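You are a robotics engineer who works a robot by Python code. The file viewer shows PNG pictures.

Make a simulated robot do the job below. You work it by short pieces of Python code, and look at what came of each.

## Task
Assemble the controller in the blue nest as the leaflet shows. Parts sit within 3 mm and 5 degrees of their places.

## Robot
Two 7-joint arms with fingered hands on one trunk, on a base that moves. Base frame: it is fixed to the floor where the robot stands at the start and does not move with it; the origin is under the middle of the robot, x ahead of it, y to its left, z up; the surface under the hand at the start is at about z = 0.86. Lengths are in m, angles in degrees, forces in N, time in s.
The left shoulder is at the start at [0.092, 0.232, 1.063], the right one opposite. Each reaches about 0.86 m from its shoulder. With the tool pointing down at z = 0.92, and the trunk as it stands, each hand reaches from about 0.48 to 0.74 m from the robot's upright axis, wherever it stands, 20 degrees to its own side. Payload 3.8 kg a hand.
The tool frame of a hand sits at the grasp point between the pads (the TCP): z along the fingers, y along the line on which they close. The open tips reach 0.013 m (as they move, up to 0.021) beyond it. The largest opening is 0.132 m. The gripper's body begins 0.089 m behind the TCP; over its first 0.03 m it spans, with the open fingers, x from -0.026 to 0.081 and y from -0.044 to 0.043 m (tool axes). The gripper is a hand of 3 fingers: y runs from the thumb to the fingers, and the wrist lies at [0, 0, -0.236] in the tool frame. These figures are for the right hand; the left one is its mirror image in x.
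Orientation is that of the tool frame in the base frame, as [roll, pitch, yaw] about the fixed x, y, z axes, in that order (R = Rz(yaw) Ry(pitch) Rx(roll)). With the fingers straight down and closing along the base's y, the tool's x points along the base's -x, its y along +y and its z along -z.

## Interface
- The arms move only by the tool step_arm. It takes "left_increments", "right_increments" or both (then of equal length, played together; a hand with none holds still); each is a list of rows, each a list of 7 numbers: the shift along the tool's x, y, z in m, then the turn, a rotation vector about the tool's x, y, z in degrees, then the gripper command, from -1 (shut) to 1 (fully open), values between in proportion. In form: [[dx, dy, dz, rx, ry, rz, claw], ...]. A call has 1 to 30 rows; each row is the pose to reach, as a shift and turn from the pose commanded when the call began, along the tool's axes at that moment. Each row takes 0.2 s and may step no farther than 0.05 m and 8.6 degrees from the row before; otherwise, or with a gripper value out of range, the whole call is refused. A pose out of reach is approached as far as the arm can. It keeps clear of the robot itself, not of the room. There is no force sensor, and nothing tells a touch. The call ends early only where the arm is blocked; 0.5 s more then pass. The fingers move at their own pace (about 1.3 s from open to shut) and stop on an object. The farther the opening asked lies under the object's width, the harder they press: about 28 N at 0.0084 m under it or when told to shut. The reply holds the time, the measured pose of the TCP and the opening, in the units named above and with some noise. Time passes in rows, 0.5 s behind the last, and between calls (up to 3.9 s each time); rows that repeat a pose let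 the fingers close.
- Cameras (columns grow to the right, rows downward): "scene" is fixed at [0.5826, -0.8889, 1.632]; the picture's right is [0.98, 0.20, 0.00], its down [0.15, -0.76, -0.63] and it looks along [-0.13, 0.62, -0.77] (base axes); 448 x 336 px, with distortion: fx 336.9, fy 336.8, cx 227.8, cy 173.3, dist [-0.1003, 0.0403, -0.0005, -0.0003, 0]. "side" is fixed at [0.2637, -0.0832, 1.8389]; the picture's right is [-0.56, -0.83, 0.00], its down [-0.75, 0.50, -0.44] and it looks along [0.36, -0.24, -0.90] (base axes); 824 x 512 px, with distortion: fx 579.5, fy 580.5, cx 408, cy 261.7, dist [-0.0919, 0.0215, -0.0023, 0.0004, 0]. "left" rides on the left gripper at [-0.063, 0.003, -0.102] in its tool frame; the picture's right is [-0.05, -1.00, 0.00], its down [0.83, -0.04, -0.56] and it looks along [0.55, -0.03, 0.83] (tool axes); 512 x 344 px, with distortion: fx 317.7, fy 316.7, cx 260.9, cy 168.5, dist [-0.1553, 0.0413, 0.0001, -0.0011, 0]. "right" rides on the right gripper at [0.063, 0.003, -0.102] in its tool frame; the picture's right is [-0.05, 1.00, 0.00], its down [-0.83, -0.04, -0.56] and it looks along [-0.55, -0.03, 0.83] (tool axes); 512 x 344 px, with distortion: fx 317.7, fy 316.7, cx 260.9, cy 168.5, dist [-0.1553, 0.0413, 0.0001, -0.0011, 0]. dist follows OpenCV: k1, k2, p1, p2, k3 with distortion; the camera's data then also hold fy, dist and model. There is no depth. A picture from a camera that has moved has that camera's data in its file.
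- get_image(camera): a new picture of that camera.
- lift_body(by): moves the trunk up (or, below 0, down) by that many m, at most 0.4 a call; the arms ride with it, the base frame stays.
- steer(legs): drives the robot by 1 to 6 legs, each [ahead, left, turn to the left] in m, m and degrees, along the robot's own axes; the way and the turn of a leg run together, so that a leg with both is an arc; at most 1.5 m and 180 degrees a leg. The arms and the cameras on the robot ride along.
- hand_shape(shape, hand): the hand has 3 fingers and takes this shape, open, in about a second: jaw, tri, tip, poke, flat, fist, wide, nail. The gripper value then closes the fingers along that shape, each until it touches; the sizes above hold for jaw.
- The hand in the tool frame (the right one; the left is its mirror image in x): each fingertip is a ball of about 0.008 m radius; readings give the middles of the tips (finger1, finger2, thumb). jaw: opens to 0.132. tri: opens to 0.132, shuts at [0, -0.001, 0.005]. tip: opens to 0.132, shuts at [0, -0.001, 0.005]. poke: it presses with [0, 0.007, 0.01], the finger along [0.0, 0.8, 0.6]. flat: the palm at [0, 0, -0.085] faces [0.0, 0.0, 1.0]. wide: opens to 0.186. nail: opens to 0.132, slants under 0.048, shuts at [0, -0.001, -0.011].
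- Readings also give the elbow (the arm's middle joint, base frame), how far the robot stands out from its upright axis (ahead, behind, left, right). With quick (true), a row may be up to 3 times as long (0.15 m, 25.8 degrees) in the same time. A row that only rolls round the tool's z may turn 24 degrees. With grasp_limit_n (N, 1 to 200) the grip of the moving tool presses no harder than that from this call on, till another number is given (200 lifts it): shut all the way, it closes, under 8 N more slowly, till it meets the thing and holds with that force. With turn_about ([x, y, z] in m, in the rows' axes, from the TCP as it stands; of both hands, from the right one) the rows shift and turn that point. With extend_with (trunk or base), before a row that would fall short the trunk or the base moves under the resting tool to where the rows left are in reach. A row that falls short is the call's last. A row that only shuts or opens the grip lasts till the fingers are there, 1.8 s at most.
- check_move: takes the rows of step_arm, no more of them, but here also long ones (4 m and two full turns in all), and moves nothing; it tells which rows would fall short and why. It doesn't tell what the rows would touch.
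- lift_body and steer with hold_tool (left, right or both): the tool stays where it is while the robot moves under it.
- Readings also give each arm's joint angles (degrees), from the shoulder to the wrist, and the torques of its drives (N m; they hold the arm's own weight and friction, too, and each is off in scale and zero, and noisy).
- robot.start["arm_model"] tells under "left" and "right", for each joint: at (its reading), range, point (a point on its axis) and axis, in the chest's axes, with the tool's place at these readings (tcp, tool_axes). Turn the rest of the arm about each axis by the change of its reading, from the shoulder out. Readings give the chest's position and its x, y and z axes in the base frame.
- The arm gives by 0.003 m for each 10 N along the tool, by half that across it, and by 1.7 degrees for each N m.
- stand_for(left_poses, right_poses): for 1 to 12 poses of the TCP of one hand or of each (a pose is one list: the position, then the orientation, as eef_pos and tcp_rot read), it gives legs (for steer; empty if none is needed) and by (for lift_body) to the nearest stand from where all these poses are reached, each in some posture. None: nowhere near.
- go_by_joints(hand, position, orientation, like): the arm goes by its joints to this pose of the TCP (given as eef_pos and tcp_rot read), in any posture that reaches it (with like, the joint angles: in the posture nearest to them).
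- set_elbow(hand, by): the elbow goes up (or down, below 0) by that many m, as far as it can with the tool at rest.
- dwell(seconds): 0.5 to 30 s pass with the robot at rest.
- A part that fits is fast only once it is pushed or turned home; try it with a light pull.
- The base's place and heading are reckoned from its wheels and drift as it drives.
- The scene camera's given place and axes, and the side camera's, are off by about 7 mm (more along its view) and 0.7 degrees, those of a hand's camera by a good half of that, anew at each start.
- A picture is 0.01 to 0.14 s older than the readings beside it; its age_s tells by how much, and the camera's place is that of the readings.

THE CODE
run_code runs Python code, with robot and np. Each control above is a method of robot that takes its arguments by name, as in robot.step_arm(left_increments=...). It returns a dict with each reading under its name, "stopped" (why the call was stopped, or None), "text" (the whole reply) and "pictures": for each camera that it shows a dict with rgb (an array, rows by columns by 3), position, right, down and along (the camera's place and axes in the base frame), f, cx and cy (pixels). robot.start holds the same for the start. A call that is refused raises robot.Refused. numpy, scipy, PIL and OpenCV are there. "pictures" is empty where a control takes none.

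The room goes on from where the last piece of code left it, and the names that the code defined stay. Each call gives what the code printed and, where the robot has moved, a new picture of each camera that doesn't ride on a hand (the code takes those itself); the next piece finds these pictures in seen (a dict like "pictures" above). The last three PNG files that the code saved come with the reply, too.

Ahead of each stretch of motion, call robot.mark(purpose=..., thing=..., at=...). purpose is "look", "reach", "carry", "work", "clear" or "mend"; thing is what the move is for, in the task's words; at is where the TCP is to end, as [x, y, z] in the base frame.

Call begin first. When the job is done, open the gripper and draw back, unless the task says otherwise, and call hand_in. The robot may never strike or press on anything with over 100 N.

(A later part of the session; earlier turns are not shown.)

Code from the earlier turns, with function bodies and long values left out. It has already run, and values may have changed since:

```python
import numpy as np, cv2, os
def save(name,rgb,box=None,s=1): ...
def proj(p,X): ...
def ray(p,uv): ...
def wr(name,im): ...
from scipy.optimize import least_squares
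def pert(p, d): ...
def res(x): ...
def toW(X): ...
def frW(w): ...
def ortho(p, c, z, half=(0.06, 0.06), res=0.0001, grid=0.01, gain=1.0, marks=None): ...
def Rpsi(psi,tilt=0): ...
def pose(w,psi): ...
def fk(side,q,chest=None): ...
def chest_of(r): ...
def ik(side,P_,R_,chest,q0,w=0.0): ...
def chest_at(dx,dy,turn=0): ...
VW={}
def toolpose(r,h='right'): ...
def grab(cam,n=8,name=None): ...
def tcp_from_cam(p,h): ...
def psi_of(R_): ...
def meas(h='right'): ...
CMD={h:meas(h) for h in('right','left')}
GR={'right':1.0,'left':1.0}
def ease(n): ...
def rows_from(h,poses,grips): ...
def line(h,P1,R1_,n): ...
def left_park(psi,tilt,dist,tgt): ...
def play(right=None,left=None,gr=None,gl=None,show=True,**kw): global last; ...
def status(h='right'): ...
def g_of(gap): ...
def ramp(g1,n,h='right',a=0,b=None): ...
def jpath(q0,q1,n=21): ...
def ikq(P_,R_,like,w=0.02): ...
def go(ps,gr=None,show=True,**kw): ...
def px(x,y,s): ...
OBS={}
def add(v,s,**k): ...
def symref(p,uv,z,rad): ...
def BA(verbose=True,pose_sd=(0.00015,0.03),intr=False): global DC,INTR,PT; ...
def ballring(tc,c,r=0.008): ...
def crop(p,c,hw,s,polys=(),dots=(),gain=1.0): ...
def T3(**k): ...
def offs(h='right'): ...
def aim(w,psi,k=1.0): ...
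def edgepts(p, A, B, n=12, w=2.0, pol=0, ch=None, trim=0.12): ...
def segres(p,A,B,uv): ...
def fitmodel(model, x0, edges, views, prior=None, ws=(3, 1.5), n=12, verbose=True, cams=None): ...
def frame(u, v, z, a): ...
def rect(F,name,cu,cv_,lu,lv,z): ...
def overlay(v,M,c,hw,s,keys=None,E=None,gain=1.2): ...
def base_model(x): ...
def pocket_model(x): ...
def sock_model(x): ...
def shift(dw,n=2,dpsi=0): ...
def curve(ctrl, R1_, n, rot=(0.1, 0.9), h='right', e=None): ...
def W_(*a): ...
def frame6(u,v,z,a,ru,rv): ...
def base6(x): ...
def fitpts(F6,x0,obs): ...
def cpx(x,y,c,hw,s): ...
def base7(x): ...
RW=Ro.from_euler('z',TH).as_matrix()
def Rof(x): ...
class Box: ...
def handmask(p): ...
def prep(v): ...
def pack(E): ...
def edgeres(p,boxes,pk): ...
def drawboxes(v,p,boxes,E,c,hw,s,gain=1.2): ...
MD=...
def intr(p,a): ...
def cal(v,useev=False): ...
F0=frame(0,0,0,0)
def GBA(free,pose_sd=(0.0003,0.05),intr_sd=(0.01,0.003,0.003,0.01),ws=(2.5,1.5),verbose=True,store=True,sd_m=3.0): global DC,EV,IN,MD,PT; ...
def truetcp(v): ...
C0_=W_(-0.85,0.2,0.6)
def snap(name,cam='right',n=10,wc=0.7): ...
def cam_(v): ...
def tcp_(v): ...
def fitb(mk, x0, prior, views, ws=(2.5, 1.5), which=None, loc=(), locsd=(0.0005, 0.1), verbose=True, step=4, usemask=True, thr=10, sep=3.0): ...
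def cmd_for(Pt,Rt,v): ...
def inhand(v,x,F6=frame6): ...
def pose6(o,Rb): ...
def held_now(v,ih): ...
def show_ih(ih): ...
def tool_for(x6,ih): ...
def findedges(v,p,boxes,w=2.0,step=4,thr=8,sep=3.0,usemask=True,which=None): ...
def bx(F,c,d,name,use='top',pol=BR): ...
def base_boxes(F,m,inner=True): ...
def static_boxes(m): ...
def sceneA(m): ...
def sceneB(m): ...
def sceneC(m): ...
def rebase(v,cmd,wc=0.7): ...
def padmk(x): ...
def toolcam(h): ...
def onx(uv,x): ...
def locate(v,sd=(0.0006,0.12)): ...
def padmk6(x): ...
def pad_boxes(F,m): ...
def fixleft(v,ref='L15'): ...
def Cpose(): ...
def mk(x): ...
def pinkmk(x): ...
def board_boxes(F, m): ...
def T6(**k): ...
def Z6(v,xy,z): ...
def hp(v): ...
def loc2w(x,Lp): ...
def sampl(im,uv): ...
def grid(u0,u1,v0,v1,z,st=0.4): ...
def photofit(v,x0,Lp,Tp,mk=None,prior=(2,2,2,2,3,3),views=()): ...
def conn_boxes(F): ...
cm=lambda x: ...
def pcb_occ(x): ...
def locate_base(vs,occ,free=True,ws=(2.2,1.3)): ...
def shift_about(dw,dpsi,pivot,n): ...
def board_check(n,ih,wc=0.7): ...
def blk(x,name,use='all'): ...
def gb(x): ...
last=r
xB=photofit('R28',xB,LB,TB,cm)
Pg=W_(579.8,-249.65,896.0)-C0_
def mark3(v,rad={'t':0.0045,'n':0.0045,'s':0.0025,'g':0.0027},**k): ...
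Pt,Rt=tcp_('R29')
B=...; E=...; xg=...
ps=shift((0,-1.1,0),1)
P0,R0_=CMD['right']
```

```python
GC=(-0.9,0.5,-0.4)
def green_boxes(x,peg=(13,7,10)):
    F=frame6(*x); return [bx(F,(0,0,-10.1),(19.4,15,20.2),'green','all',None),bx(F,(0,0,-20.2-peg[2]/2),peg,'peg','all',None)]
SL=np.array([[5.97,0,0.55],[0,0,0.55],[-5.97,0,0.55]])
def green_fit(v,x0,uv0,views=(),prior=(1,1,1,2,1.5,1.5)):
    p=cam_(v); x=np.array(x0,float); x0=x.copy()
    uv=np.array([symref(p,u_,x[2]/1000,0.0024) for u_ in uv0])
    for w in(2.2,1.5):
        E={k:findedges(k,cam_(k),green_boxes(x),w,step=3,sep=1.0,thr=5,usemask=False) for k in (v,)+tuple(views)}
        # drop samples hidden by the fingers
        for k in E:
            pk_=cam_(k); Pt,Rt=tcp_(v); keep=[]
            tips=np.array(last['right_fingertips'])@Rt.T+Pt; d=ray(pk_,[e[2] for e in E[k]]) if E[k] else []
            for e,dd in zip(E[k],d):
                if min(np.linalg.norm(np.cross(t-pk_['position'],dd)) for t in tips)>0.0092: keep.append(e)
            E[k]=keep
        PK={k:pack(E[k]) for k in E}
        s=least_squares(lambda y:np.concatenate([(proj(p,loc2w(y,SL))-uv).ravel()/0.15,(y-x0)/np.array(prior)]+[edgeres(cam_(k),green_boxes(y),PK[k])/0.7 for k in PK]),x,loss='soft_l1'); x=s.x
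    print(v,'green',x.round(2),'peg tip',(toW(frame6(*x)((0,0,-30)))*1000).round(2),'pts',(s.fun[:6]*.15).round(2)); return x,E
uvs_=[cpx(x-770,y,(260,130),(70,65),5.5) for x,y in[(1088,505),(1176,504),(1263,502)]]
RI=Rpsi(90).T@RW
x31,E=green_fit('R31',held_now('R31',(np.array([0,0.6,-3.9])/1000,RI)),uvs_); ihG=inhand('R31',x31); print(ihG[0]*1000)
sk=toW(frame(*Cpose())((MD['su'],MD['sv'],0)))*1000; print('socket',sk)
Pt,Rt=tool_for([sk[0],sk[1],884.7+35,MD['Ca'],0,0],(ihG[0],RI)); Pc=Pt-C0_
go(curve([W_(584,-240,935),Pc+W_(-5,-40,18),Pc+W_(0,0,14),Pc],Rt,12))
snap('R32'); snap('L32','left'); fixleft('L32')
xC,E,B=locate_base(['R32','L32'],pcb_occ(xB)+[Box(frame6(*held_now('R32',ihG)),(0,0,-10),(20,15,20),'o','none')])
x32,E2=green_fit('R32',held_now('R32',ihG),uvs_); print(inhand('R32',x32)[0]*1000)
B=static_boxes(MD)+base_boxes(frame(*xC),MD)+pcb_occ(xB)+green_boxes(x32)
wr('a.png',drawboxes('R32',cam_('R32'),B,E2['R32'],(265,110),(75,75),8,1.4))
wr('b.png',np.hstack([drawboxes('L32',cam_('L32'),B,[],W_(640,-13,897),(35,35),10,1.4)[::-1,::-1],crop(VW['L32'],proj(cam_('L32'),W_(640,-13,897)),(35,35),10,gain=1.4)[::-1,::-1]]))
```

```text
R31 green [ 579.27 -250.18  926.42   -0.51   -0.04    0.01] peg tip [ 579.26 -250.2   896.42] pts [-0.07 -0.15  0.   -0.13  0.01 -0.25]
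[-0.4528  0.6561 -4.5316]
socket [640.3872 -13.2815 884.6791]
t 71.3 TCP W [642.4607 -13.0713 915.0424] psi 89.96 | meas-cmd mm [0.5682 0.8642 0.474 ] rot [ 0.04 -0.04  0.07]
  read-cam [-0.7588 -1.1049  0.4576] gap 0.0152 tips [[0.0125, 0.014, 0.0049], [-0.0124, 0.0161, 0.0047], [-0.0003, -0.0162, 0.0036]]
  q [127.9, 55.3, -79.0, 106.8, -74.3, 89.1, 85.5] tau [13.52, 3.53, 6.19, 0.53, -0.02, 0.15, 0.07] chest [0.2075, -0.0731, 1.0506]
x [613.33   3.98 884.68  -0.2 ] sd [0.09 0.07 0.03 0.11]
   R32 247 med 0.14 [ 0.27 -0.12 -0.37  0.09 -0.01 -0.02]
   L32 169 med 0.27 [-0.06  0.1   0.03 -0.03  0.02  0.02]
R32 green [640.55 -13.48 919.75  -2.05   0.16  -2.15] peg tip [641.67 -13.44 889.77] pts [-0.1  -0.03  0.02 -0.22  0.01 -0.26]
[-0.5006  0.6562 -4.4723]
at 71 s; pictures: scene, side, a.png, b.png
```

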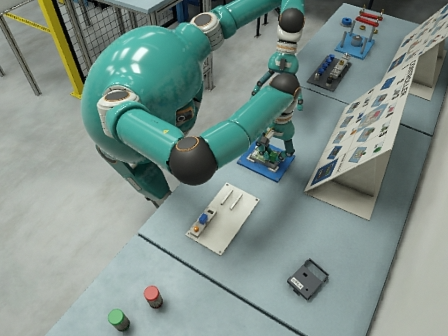

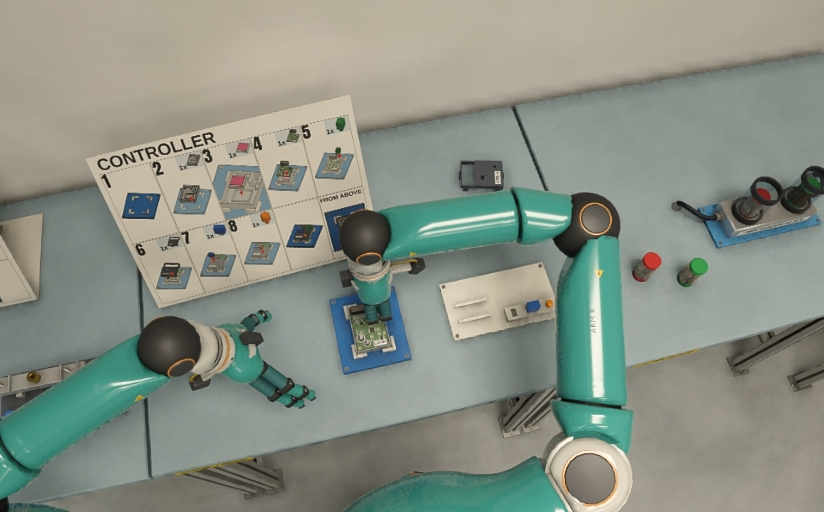

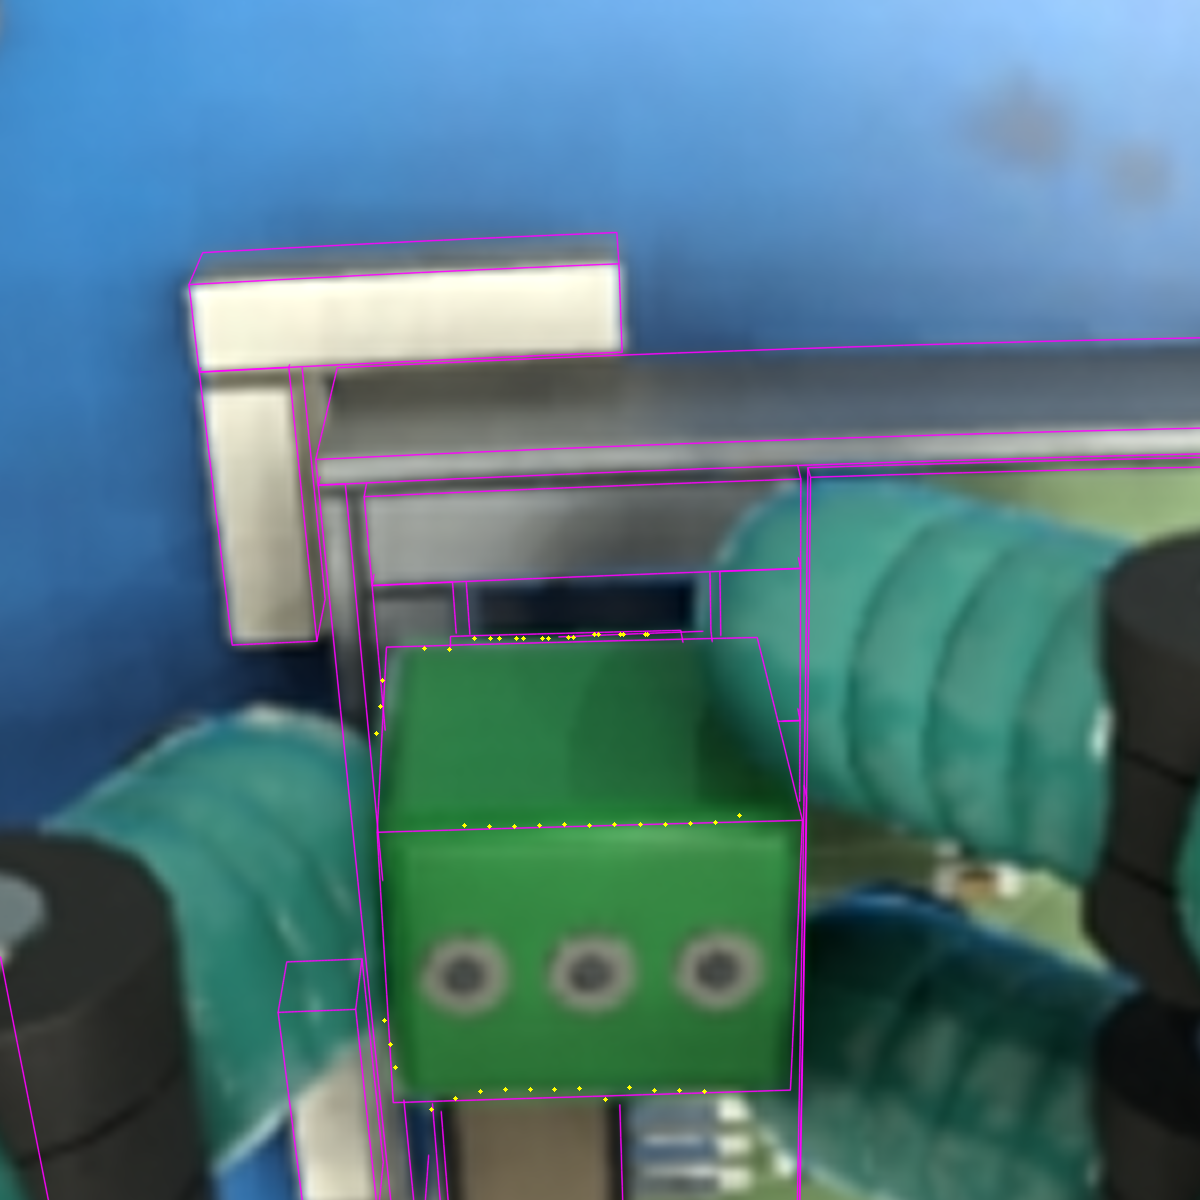

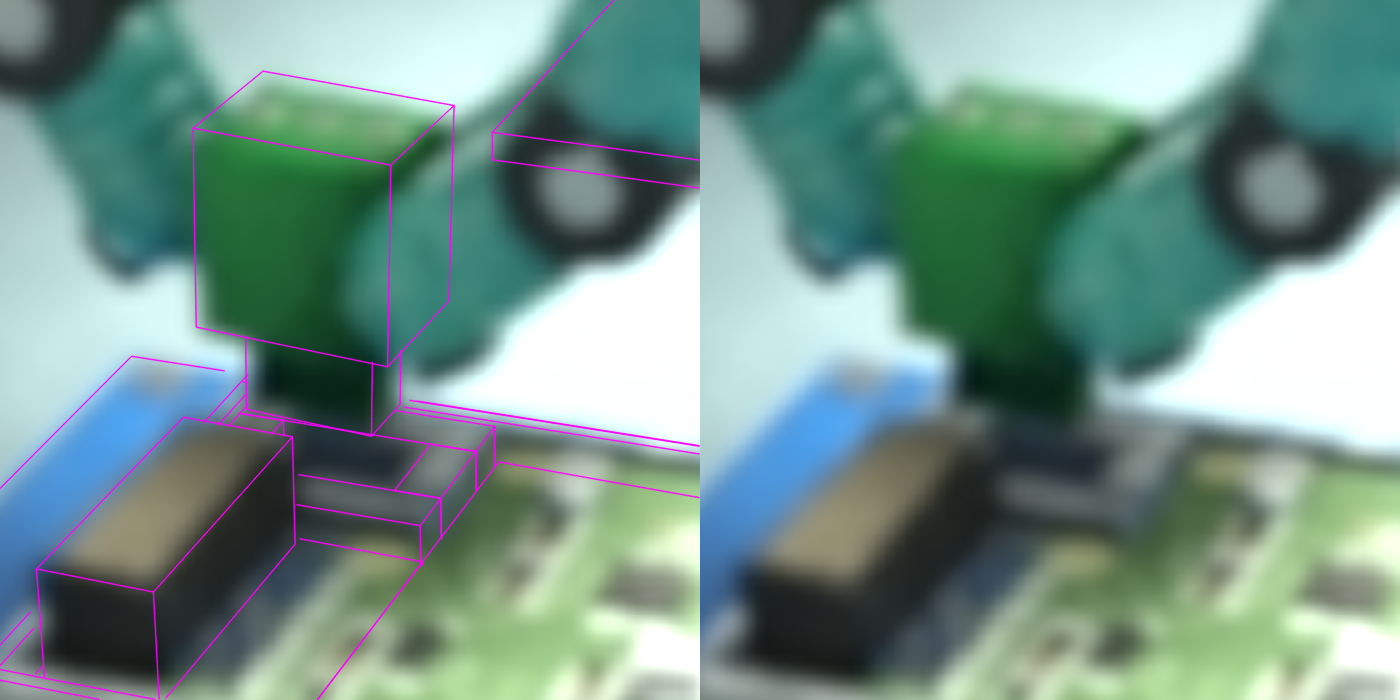

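```python
def green_pts(v,x0):
    p=cam_(v); uv=np.array([symref(p,u_,x0[2]/1000,0.0024) for u_ in uvs_])
    return uv
uvG=green_pts('R32',x32)
def green_check(n,wc=0.6):
    snap('R'+n,wc=wc); snap('L'+n,'left'); fixleft('L'+n); xh=held_now('R'+n,ihG)
    xC,E,B=locate_base(['R'+n,'L'+n],pcb_occ(xB)+[Box(frame6(*xh),(0,0,-10),(20,15,20),'o','none')])
    xh=held_now('R'+n,ihG); print('if unslipped',xh.round(2),'TCP',toW(tcp_('R'+n)[0])*1000,'cmd',toW(CMD['right'][0]+C0_)*1000)
    print('screw shift px',(green_pts('R'+n,xh)-uvG).round(2).tolist())
    B=base_boxes(frame(*xC),MD)+pcb_occ(xB)+green_boxes(xh)
    wr('a.png',crop(VW['R'+n],(265,120),(75,60),7,gain=1.4))
    wr('b.png',np.hstack([drawboxes('L'+n,cam_('L'+n),B,[],W_(640,-13,893),(35,30),10,1.4)[::-1,::-1],crop(VW['L'+n],proj(cam_('L'+n),W_(640,-13,893)),(35,30),10,gain=1.4)[::-1,::-1]]))
    return xC,xh
go(shift((-0.1,0,-10),4,0.2))
xC,xh=green_check('33')
```

```text
t 72.4 TCP W [640.1812 -13.0918 905.8458] psi 89.99 | meas-cmd mm [-1.6113  0.8438  1.2775] rot [ 0.13  0.   -0.1 ]
  read-cam [ 2.971  -0.9562 -1.3458] gap 0.0152 tips [[0.0125, 0.014, 0.0049], [-0.0124, 0.0161, 0.0047], [-0.0001, -0.0149, 0.0039]]
  q [126.9, 55.2, -79.4, 107.4, -75.4, 88.2, 85.8] tau [13.41, 3.07, 5.75, 0.28, -0.05, 0.12, 0.1] chest [0.2076, -0.0731, 1.0506]
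x [613.69   4.01 884.68  -0.21] sd [0.1  0.07 0.03 0.11]
   R33 274 med 0.14 [-0.25 -0.5   0.27  0.08 -0.1  -0.02]
   L33 164 med 0.25 [ 0.   -0.01  0.05 -0.02  0.01  0.01]
if unslipped [640.41 -13.45 909.39  -1.09  -0.18  -0.12] TCP [641.0737 -13.9036 904.8561] cmd [640.9425 -13.7355 905.1684]
screw shift px [[-0.0, 0.13], [-0.01, 0.1], [-0.02, 0.25]]
at 72 s; pictures: scene, side, a.png, b.png
```

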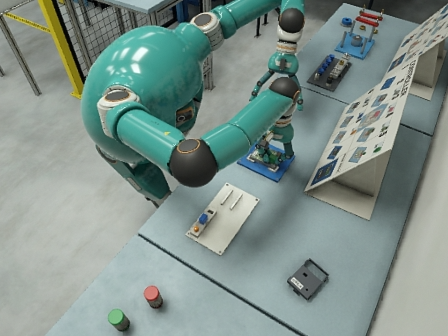

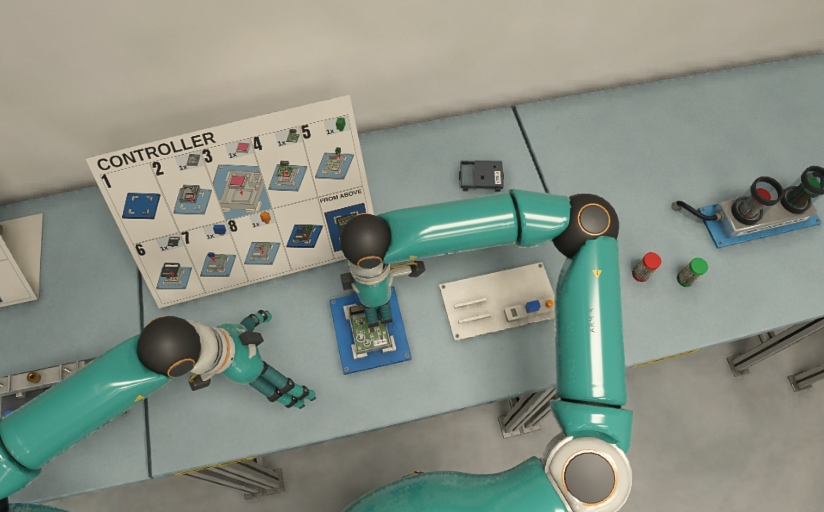

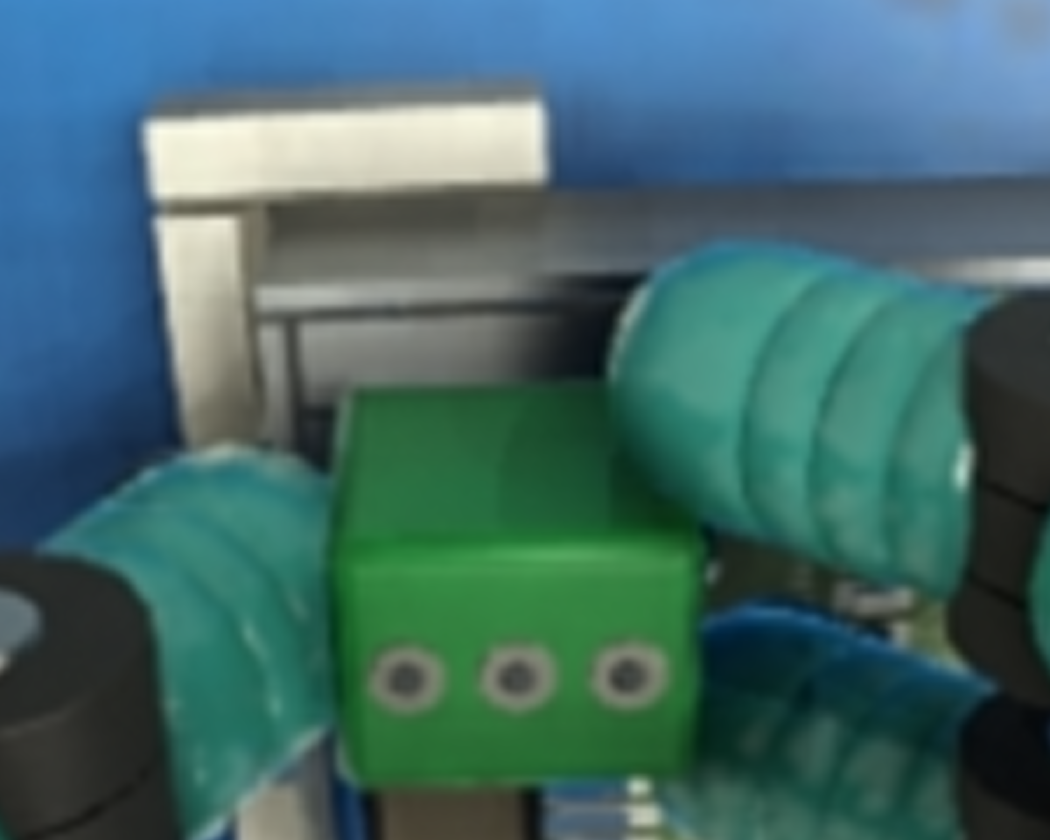

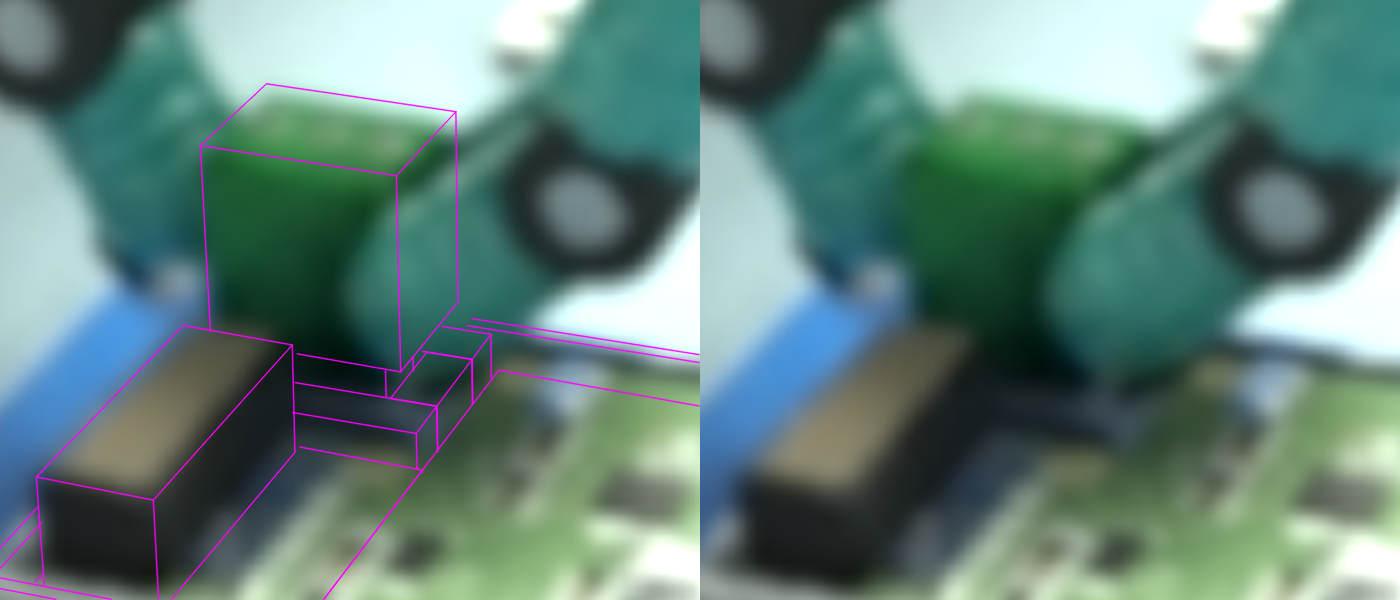

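```python
robot.mark(purpose='work',thing='green terminal block',at=[float(a) for a in W_(641,-13.8,900)])
P0,R0_=CMD['right']
go([(P0+W_(0,0.1,-dz),R0_) for dz in(2,4,6,8,9.5,9.5)],grasp_limit_n=22)
xC,xh=green_check('34',0.2)
```

```text
t 73.7 TCP W [641.7262 -13.8661 900.3147] psi 89.98 | meas-cmd mm [-0.0663 -0.0306  5.2464] rot [ 0.28 -0.03 -0.11]
  read-cam [ 0.7792 -1.2871 -0.0147] gap 0.0153 tips [[0.0119, 0.0125, 0.0051], [-0.0123, 0.0144, 0.0048], [-0.001, -0.0149, 0.0033]]
  q [126.3, 55.2, -79.6, 107.6, -76.1, 87.7, 85.9] tau [9.68, 0.99, 3.91, 0.97, 0.39, -0.53, 0.08] chest [0.2074, -0.0743, 1.0516]
x [613.6    4.02 884.68  -0.21] sd [0.08 0.07 0.03 0.1 ]
   R34 269 med 0.14 [ 0.53  0.24 -1.07  0.04 -0.11 -0.07]
   L34 165 med 0.29 [-0.3   0.26  0.28 -0.01 -0.03  0.02]
if unslipped [640.58 -13.84 904.9   -1.07   0.01  -0.18] TCP [641.2464 -14.2769 900.3662] cmd [640.9425 -13.6355 895.6684]
screw shift px [[0.84, 1.77], [1.8, -0.91], [1.62, -0.51]]
at 74 s; pictures: scene, side, a.png, b.png
```

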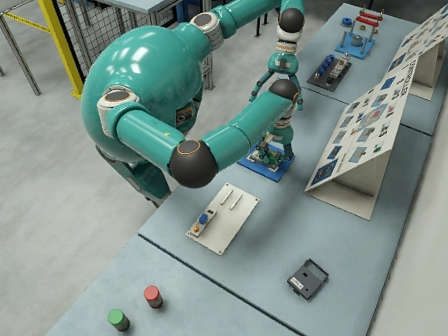

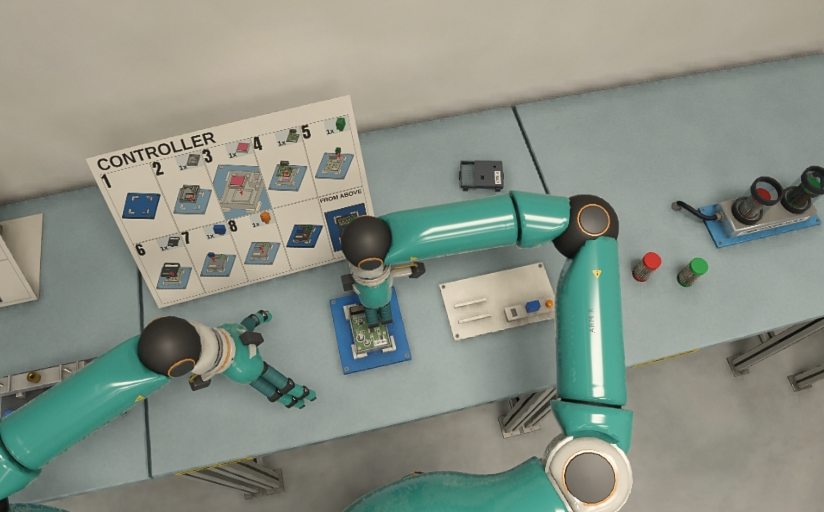

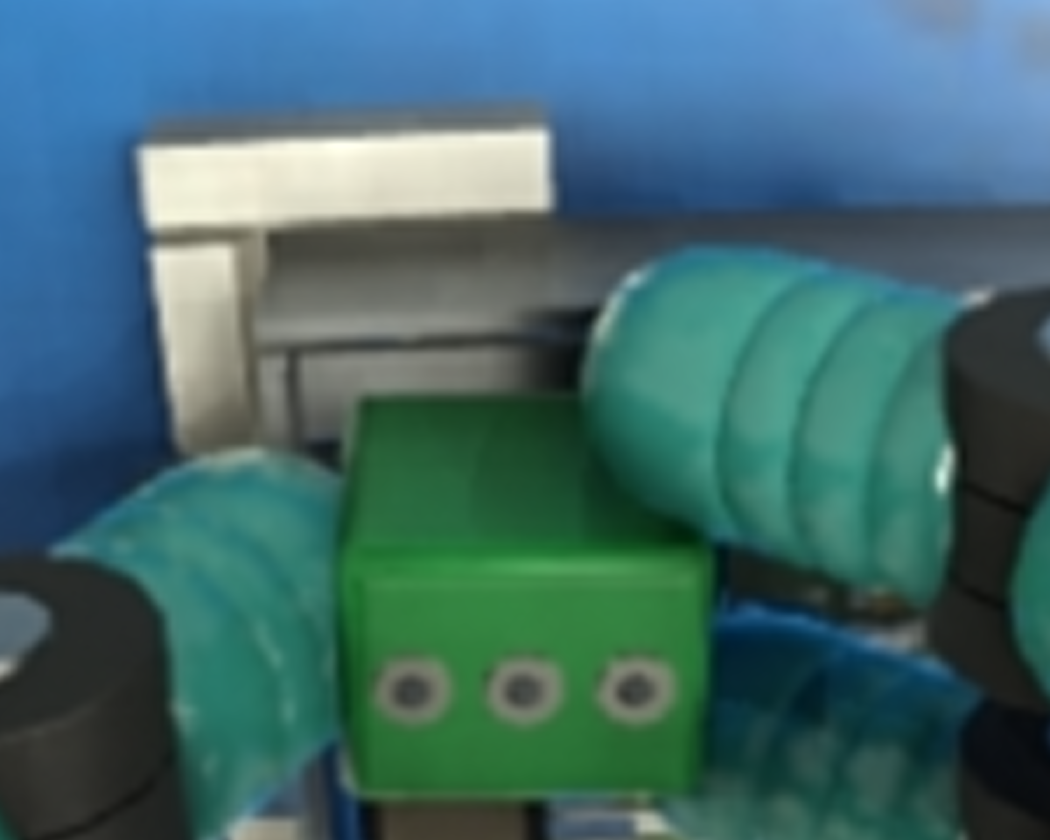

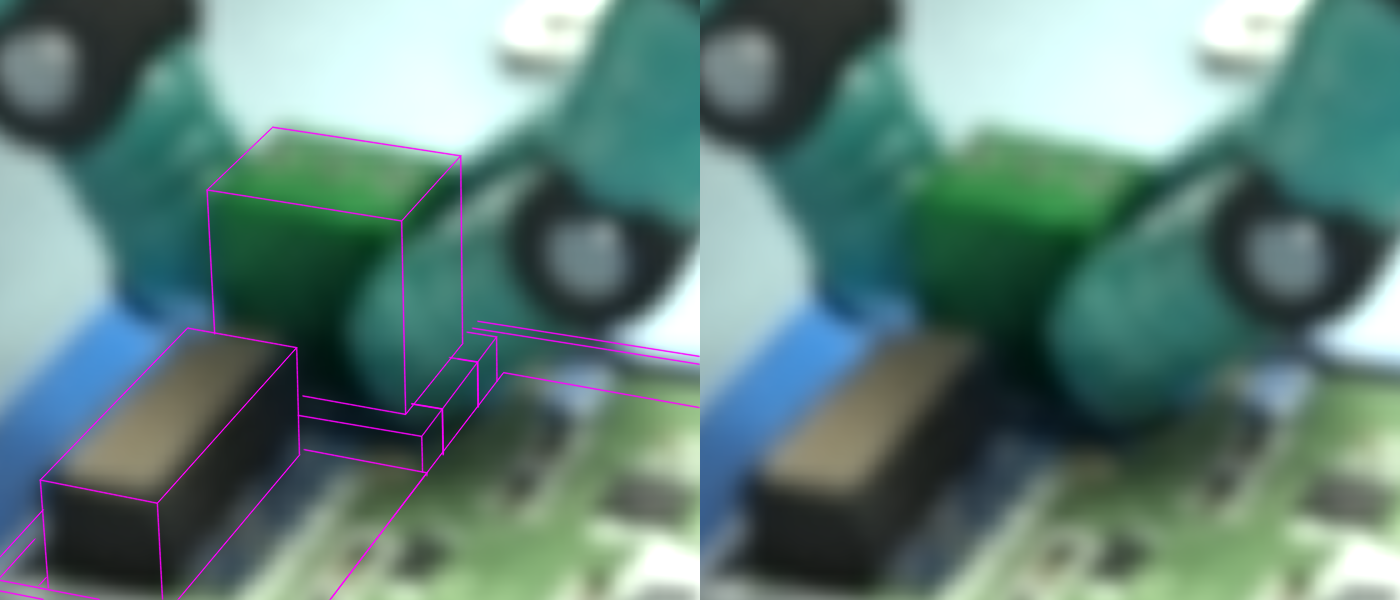

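```python
P0,R0_=CMD['right']
go([(P0+W_(0,0,dz),R0_) for dz in(3,5.5,7)])
snap('R35',wc=0.5); snap('L35','left'); fixleft('L35'); xh=held_now('R35',ihG)
occ=pcb_occ(xB)+[Box(frame6(*xh),(0,0,-10),(20,15,20),'o','none')]
x35,E,B=fitb(lambda x:static_boxes(MD)+base_boxes(frame6(*x),MD)+occ,Cpose()+[0,0],[0.5,0.5,2,0.5,2,2],['R35','L35'],ws=(3,2,1.3),loc=('R35','L35'),locsd=(0.0006,0.12),step=3,sep=2.5)
print('TCP',toW(tcp_('R35')[0])*1000,'cmd',toW(CMD['right'][0]+C0_)*1000)
wr('a.png',np.hstack([crop(VW[v],(275,115),(75,60),5,gain=1.4) for v in('R34','R35')]))
wr('b.png',np.vstack([crop(VW[v],(256,160),(80,40),7,gain=1.4)[::-1,::-1] for v in('L34','L35')]))
```

```text
t 74.6 TCP W [641.0733 -13.7465 902.878 ] psi 90.01 | meas-cmd mm [-0.7192  0.089   0.8096] rot [ 0.07  0.09 -0.08]
  read-cam [2.2949 0.5313 0.522 ] gap 0.0152 tips [[0.0119, 0.0125, 0.0051], [-0.0123, 0.0144, 0.0048], [-0.001, -0.0149, 0.0033]]
  q [126.6, 55.2, -79.4, 107.5, -75.6, 88.1, 85.8] tau [14.16, 2.48, 6.07, 0.02, 0.3, -0.11, 0.17] chest [0.2085, -0.0739, 1.051]
x [613.66   3.98 886.74   0.75  -1.79  -0.01] sd [0.12 0.11 0.19 0.25 0.36 0.44]
   R35 284 med 0.16 [ 0.32 -0.01 -0.51  0.01 -0.06 -0.04]
   L35 172 med 0.27 [ 0.06  0.08  0.15 -0.02  0.01  0.02]
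TCP [640.8012 -13.9858 903.1892] cmd [640.9425 -13.6355 902.6684]
at 75 s; pictures: scene, side, a.png, b.png
```

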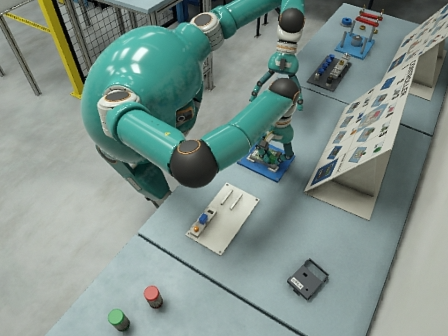

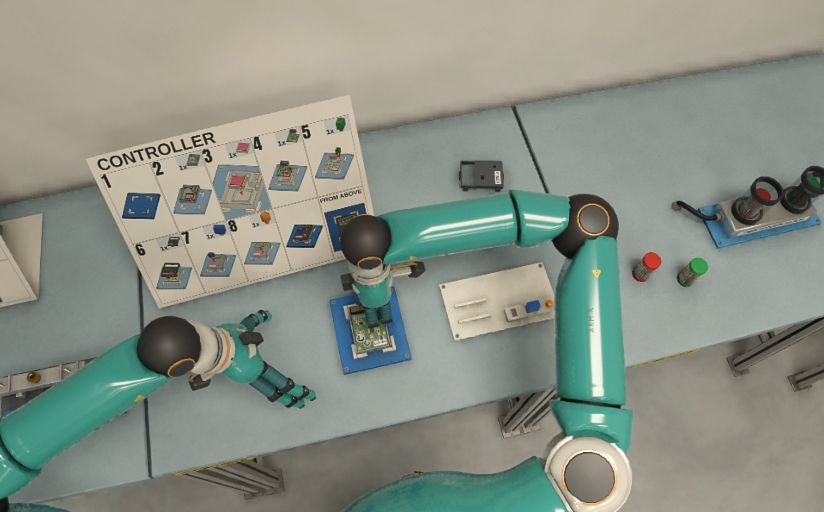

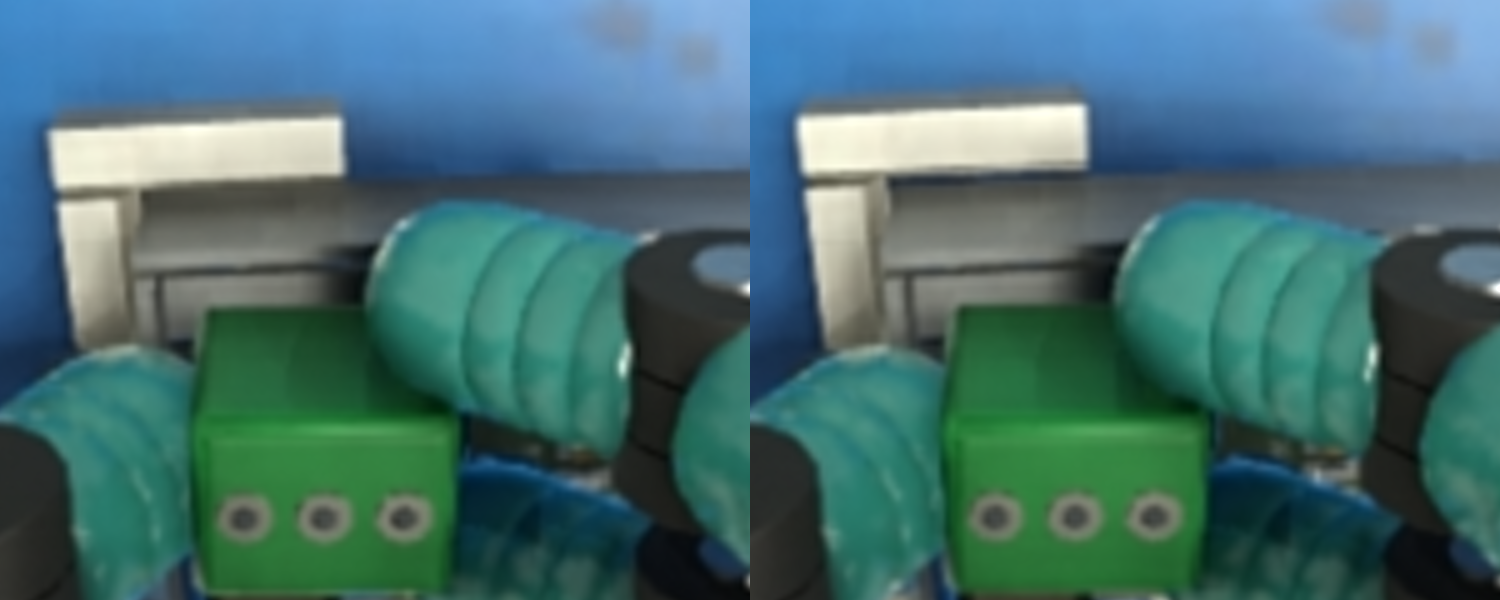

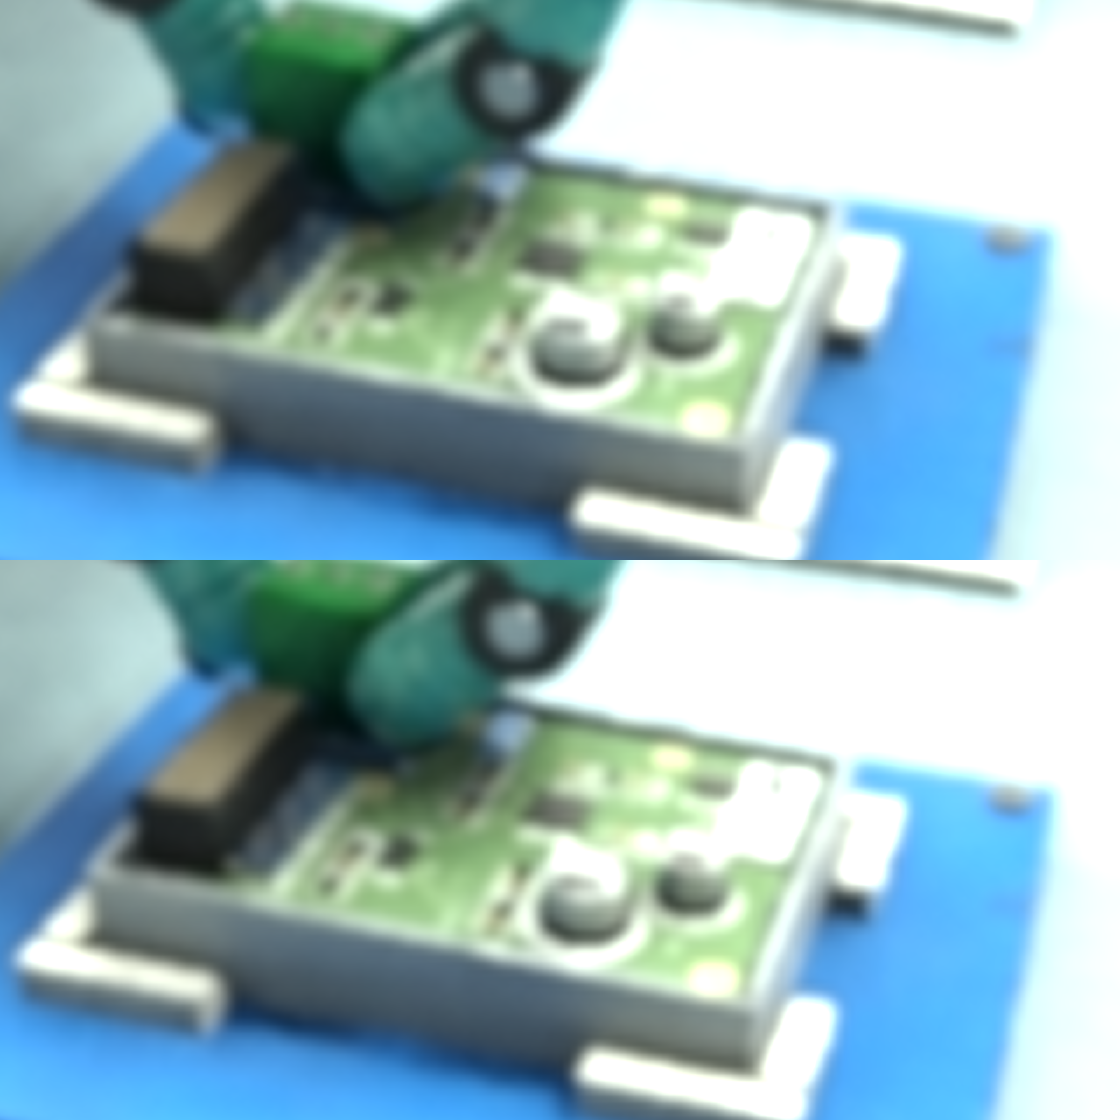

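```python
robot.mark(purpose='clear',thing='green terminal block',at=[float(a) for a in W_(650,-35,950)])
P0,R0_=CMD['right']
ps=[(P0+W_(du,dv,dz),R0_) for du,dv,dz in[(0,0,-2),(0,0,-3),(0,0,-3),(0,0,-2.8),(0,0,-2),(0,0,3),(0,-1,15),(2,-6,31),(6,-15,43),(9,-22,48)]]
go(ps,gr=[-1,-1,g_of(0.026),g_of(0.030),g_of(0.032),g_of(0.035),g_of(0.042),g_of(0.055),g_of(0.068),g_of(0.078)])
snap('R36'); snap('L36','left'); fixleft('L36')
occ=pcb_occ(xB)+[Box(F0,(640.5,-13.3,895),(20,15,20),'o','none')]
x36,E,B=fitb(lambda x:static_boxes(MD)+base_boxes(frame6(*x),MD)+occ,Cpose()+[0,0],[0.7,0.7,0.5,0.7,0.5,0.5],['R36','L36'],ws=(2.5,1.3),loc=('R36','L36'),locsd=(0.0006,0.12),step=3,sep=2.5)
save('a.png',VW['R36']['rgb'],None,3)
wr('b.png',np.hstack([ortho(cam_(v),(0.874,-0.279),0.8778,(0.052,0.056),0.0002,0.01,1.5) for v in ('R1','R2','C0')]))
wr('c.png',np.vstack([np.hstack([crop(VW['R2'],(38,87),(38,55),6,gain=1.9),crop(VW['R1'],(360,222),(38,27.5),12,gain=1.9)]),crop(VW['L2'],(350,250),(38,14),18,gain=1.5)[::-1,::-1]]))
```

```text
t 78.1 TCP W [650.8    -34.6243 949.7798] psi 90.02 | meas-cmd mm [ 0.0075  1.2113 -0.2886] rot [ 0.25 -0.03 -0.07]
  read-cam [ 1.4849 -0.9827 -0.7798] gap 0.0768 tips [[0.0118, 0.0469, 0.0047], [-0.0113, 0.0474, 0.0044], [-0.0001, -0.0484, 0.0035]]
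  q [129.5, 59.0, -76.4, 105.3, -71.4, 93.2, 81.8] tau [13.7, 2.92, 5.77, -0.61, 0.09, 0.27, 0.09] chest [0.2085, -0.0738, 1.051]
x [613.29   3.47 885.6    0.11  -0.27   0.53] sd [0.11 0.31 0.58 0.26 0.37 0.57]
   R36 254 med 0.12 [ 0.07 -0.44  0.13  0.03  0.02  0.02]
   L36 190 med 0.28 [-0.    0.03  0.16 -0.01  0.    0.03]
at 78 s; pictures: scene, side, a.png, b.png, c.png
```

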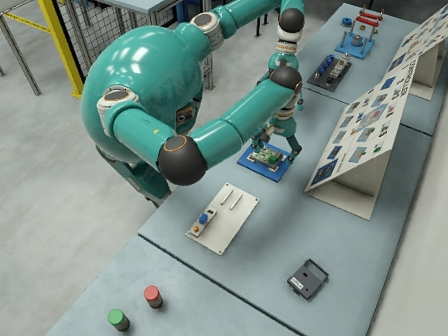

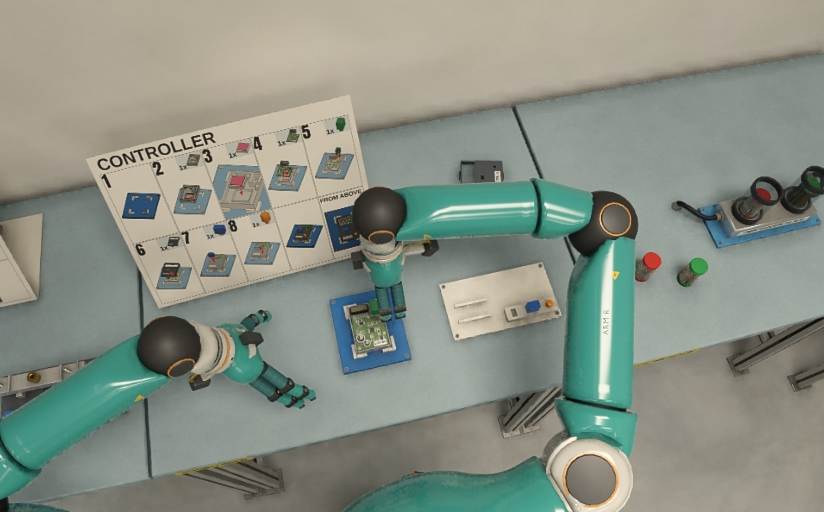

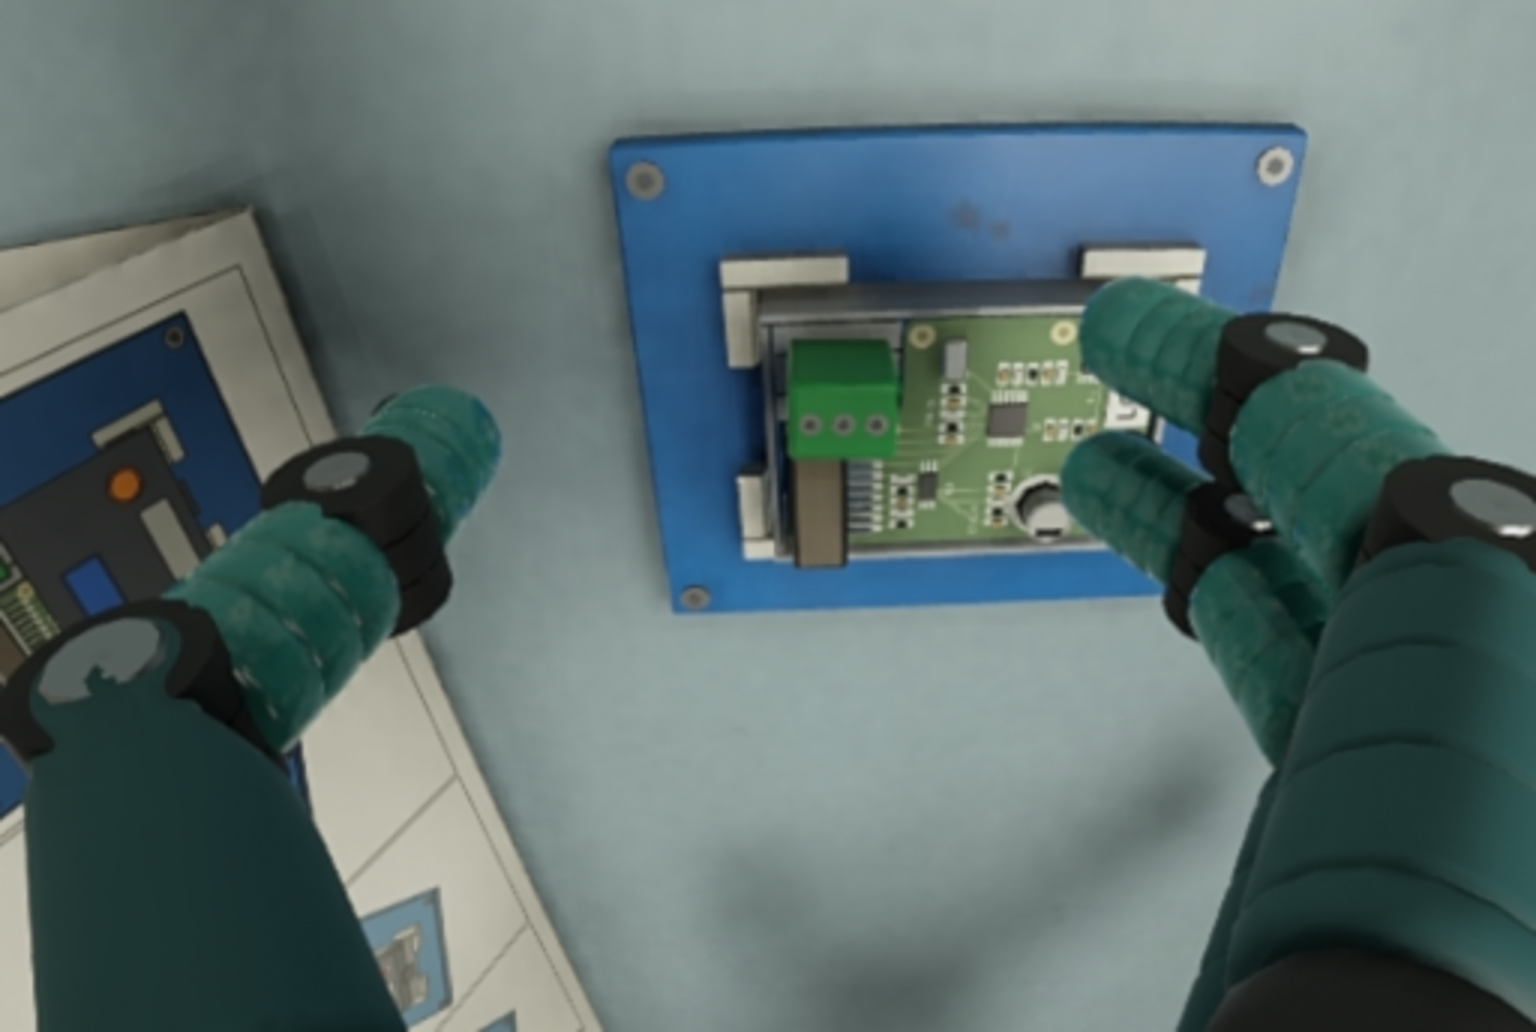

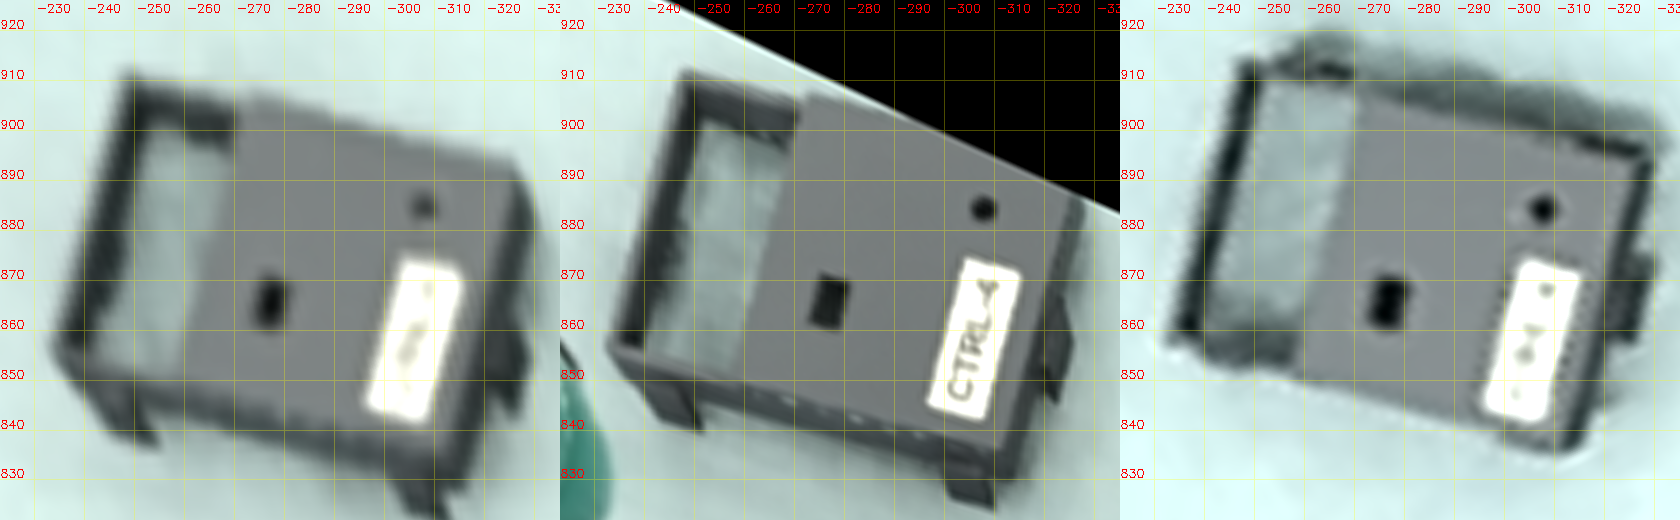

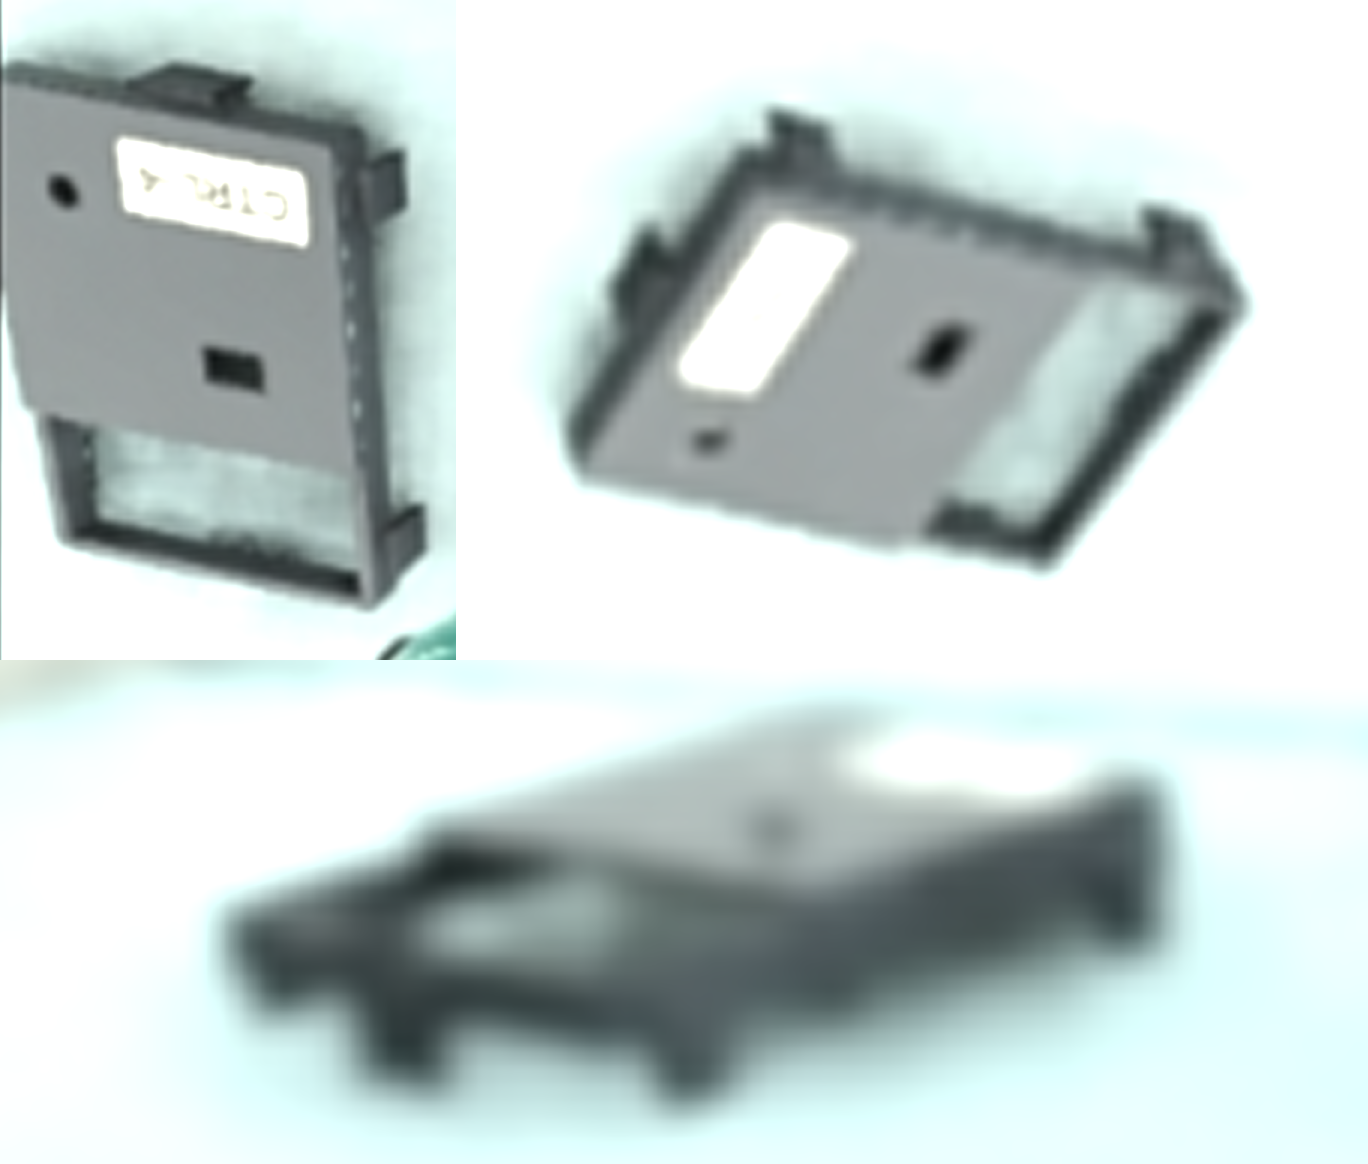

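```python
def test(seq):
    ps=[];P_,psi0=CMD['right'][0],psi_of(CMD['right'][1])
    for w,psi,n in seq:
        for s in np.arange(1,n+1)/n: ps.append((P_+(W_(*w)-P_)*s,Rpsi(psi0+(psi-psi0)*s)))
        P_,psi0=W_(*w),psi
    print(robot.check_move(right_increments=rows_from('right',ps,[GR['right']]*len(ps)))['text'].split('\n')[0])
test([((740,-190,950),80,3),((874,-279,930),76,3),((874,-279,876),76,2),((874,-279,930),76,2),((700,-150,945),40,5),((613.3,4,935),0,8),((613.3,4,888),0,4)])
test([((740,-190,950),170,4),((874,-279,930),256,5),((874,-279,876),256,2),((874,-279,930),256,2),((700,-150,945),215,5),((613.3,4,935),180,5),((613.3,4,888),180,4)])
```

```text
every row is in reach
every row is in reach
at 78 s; pictures: scene, side
```

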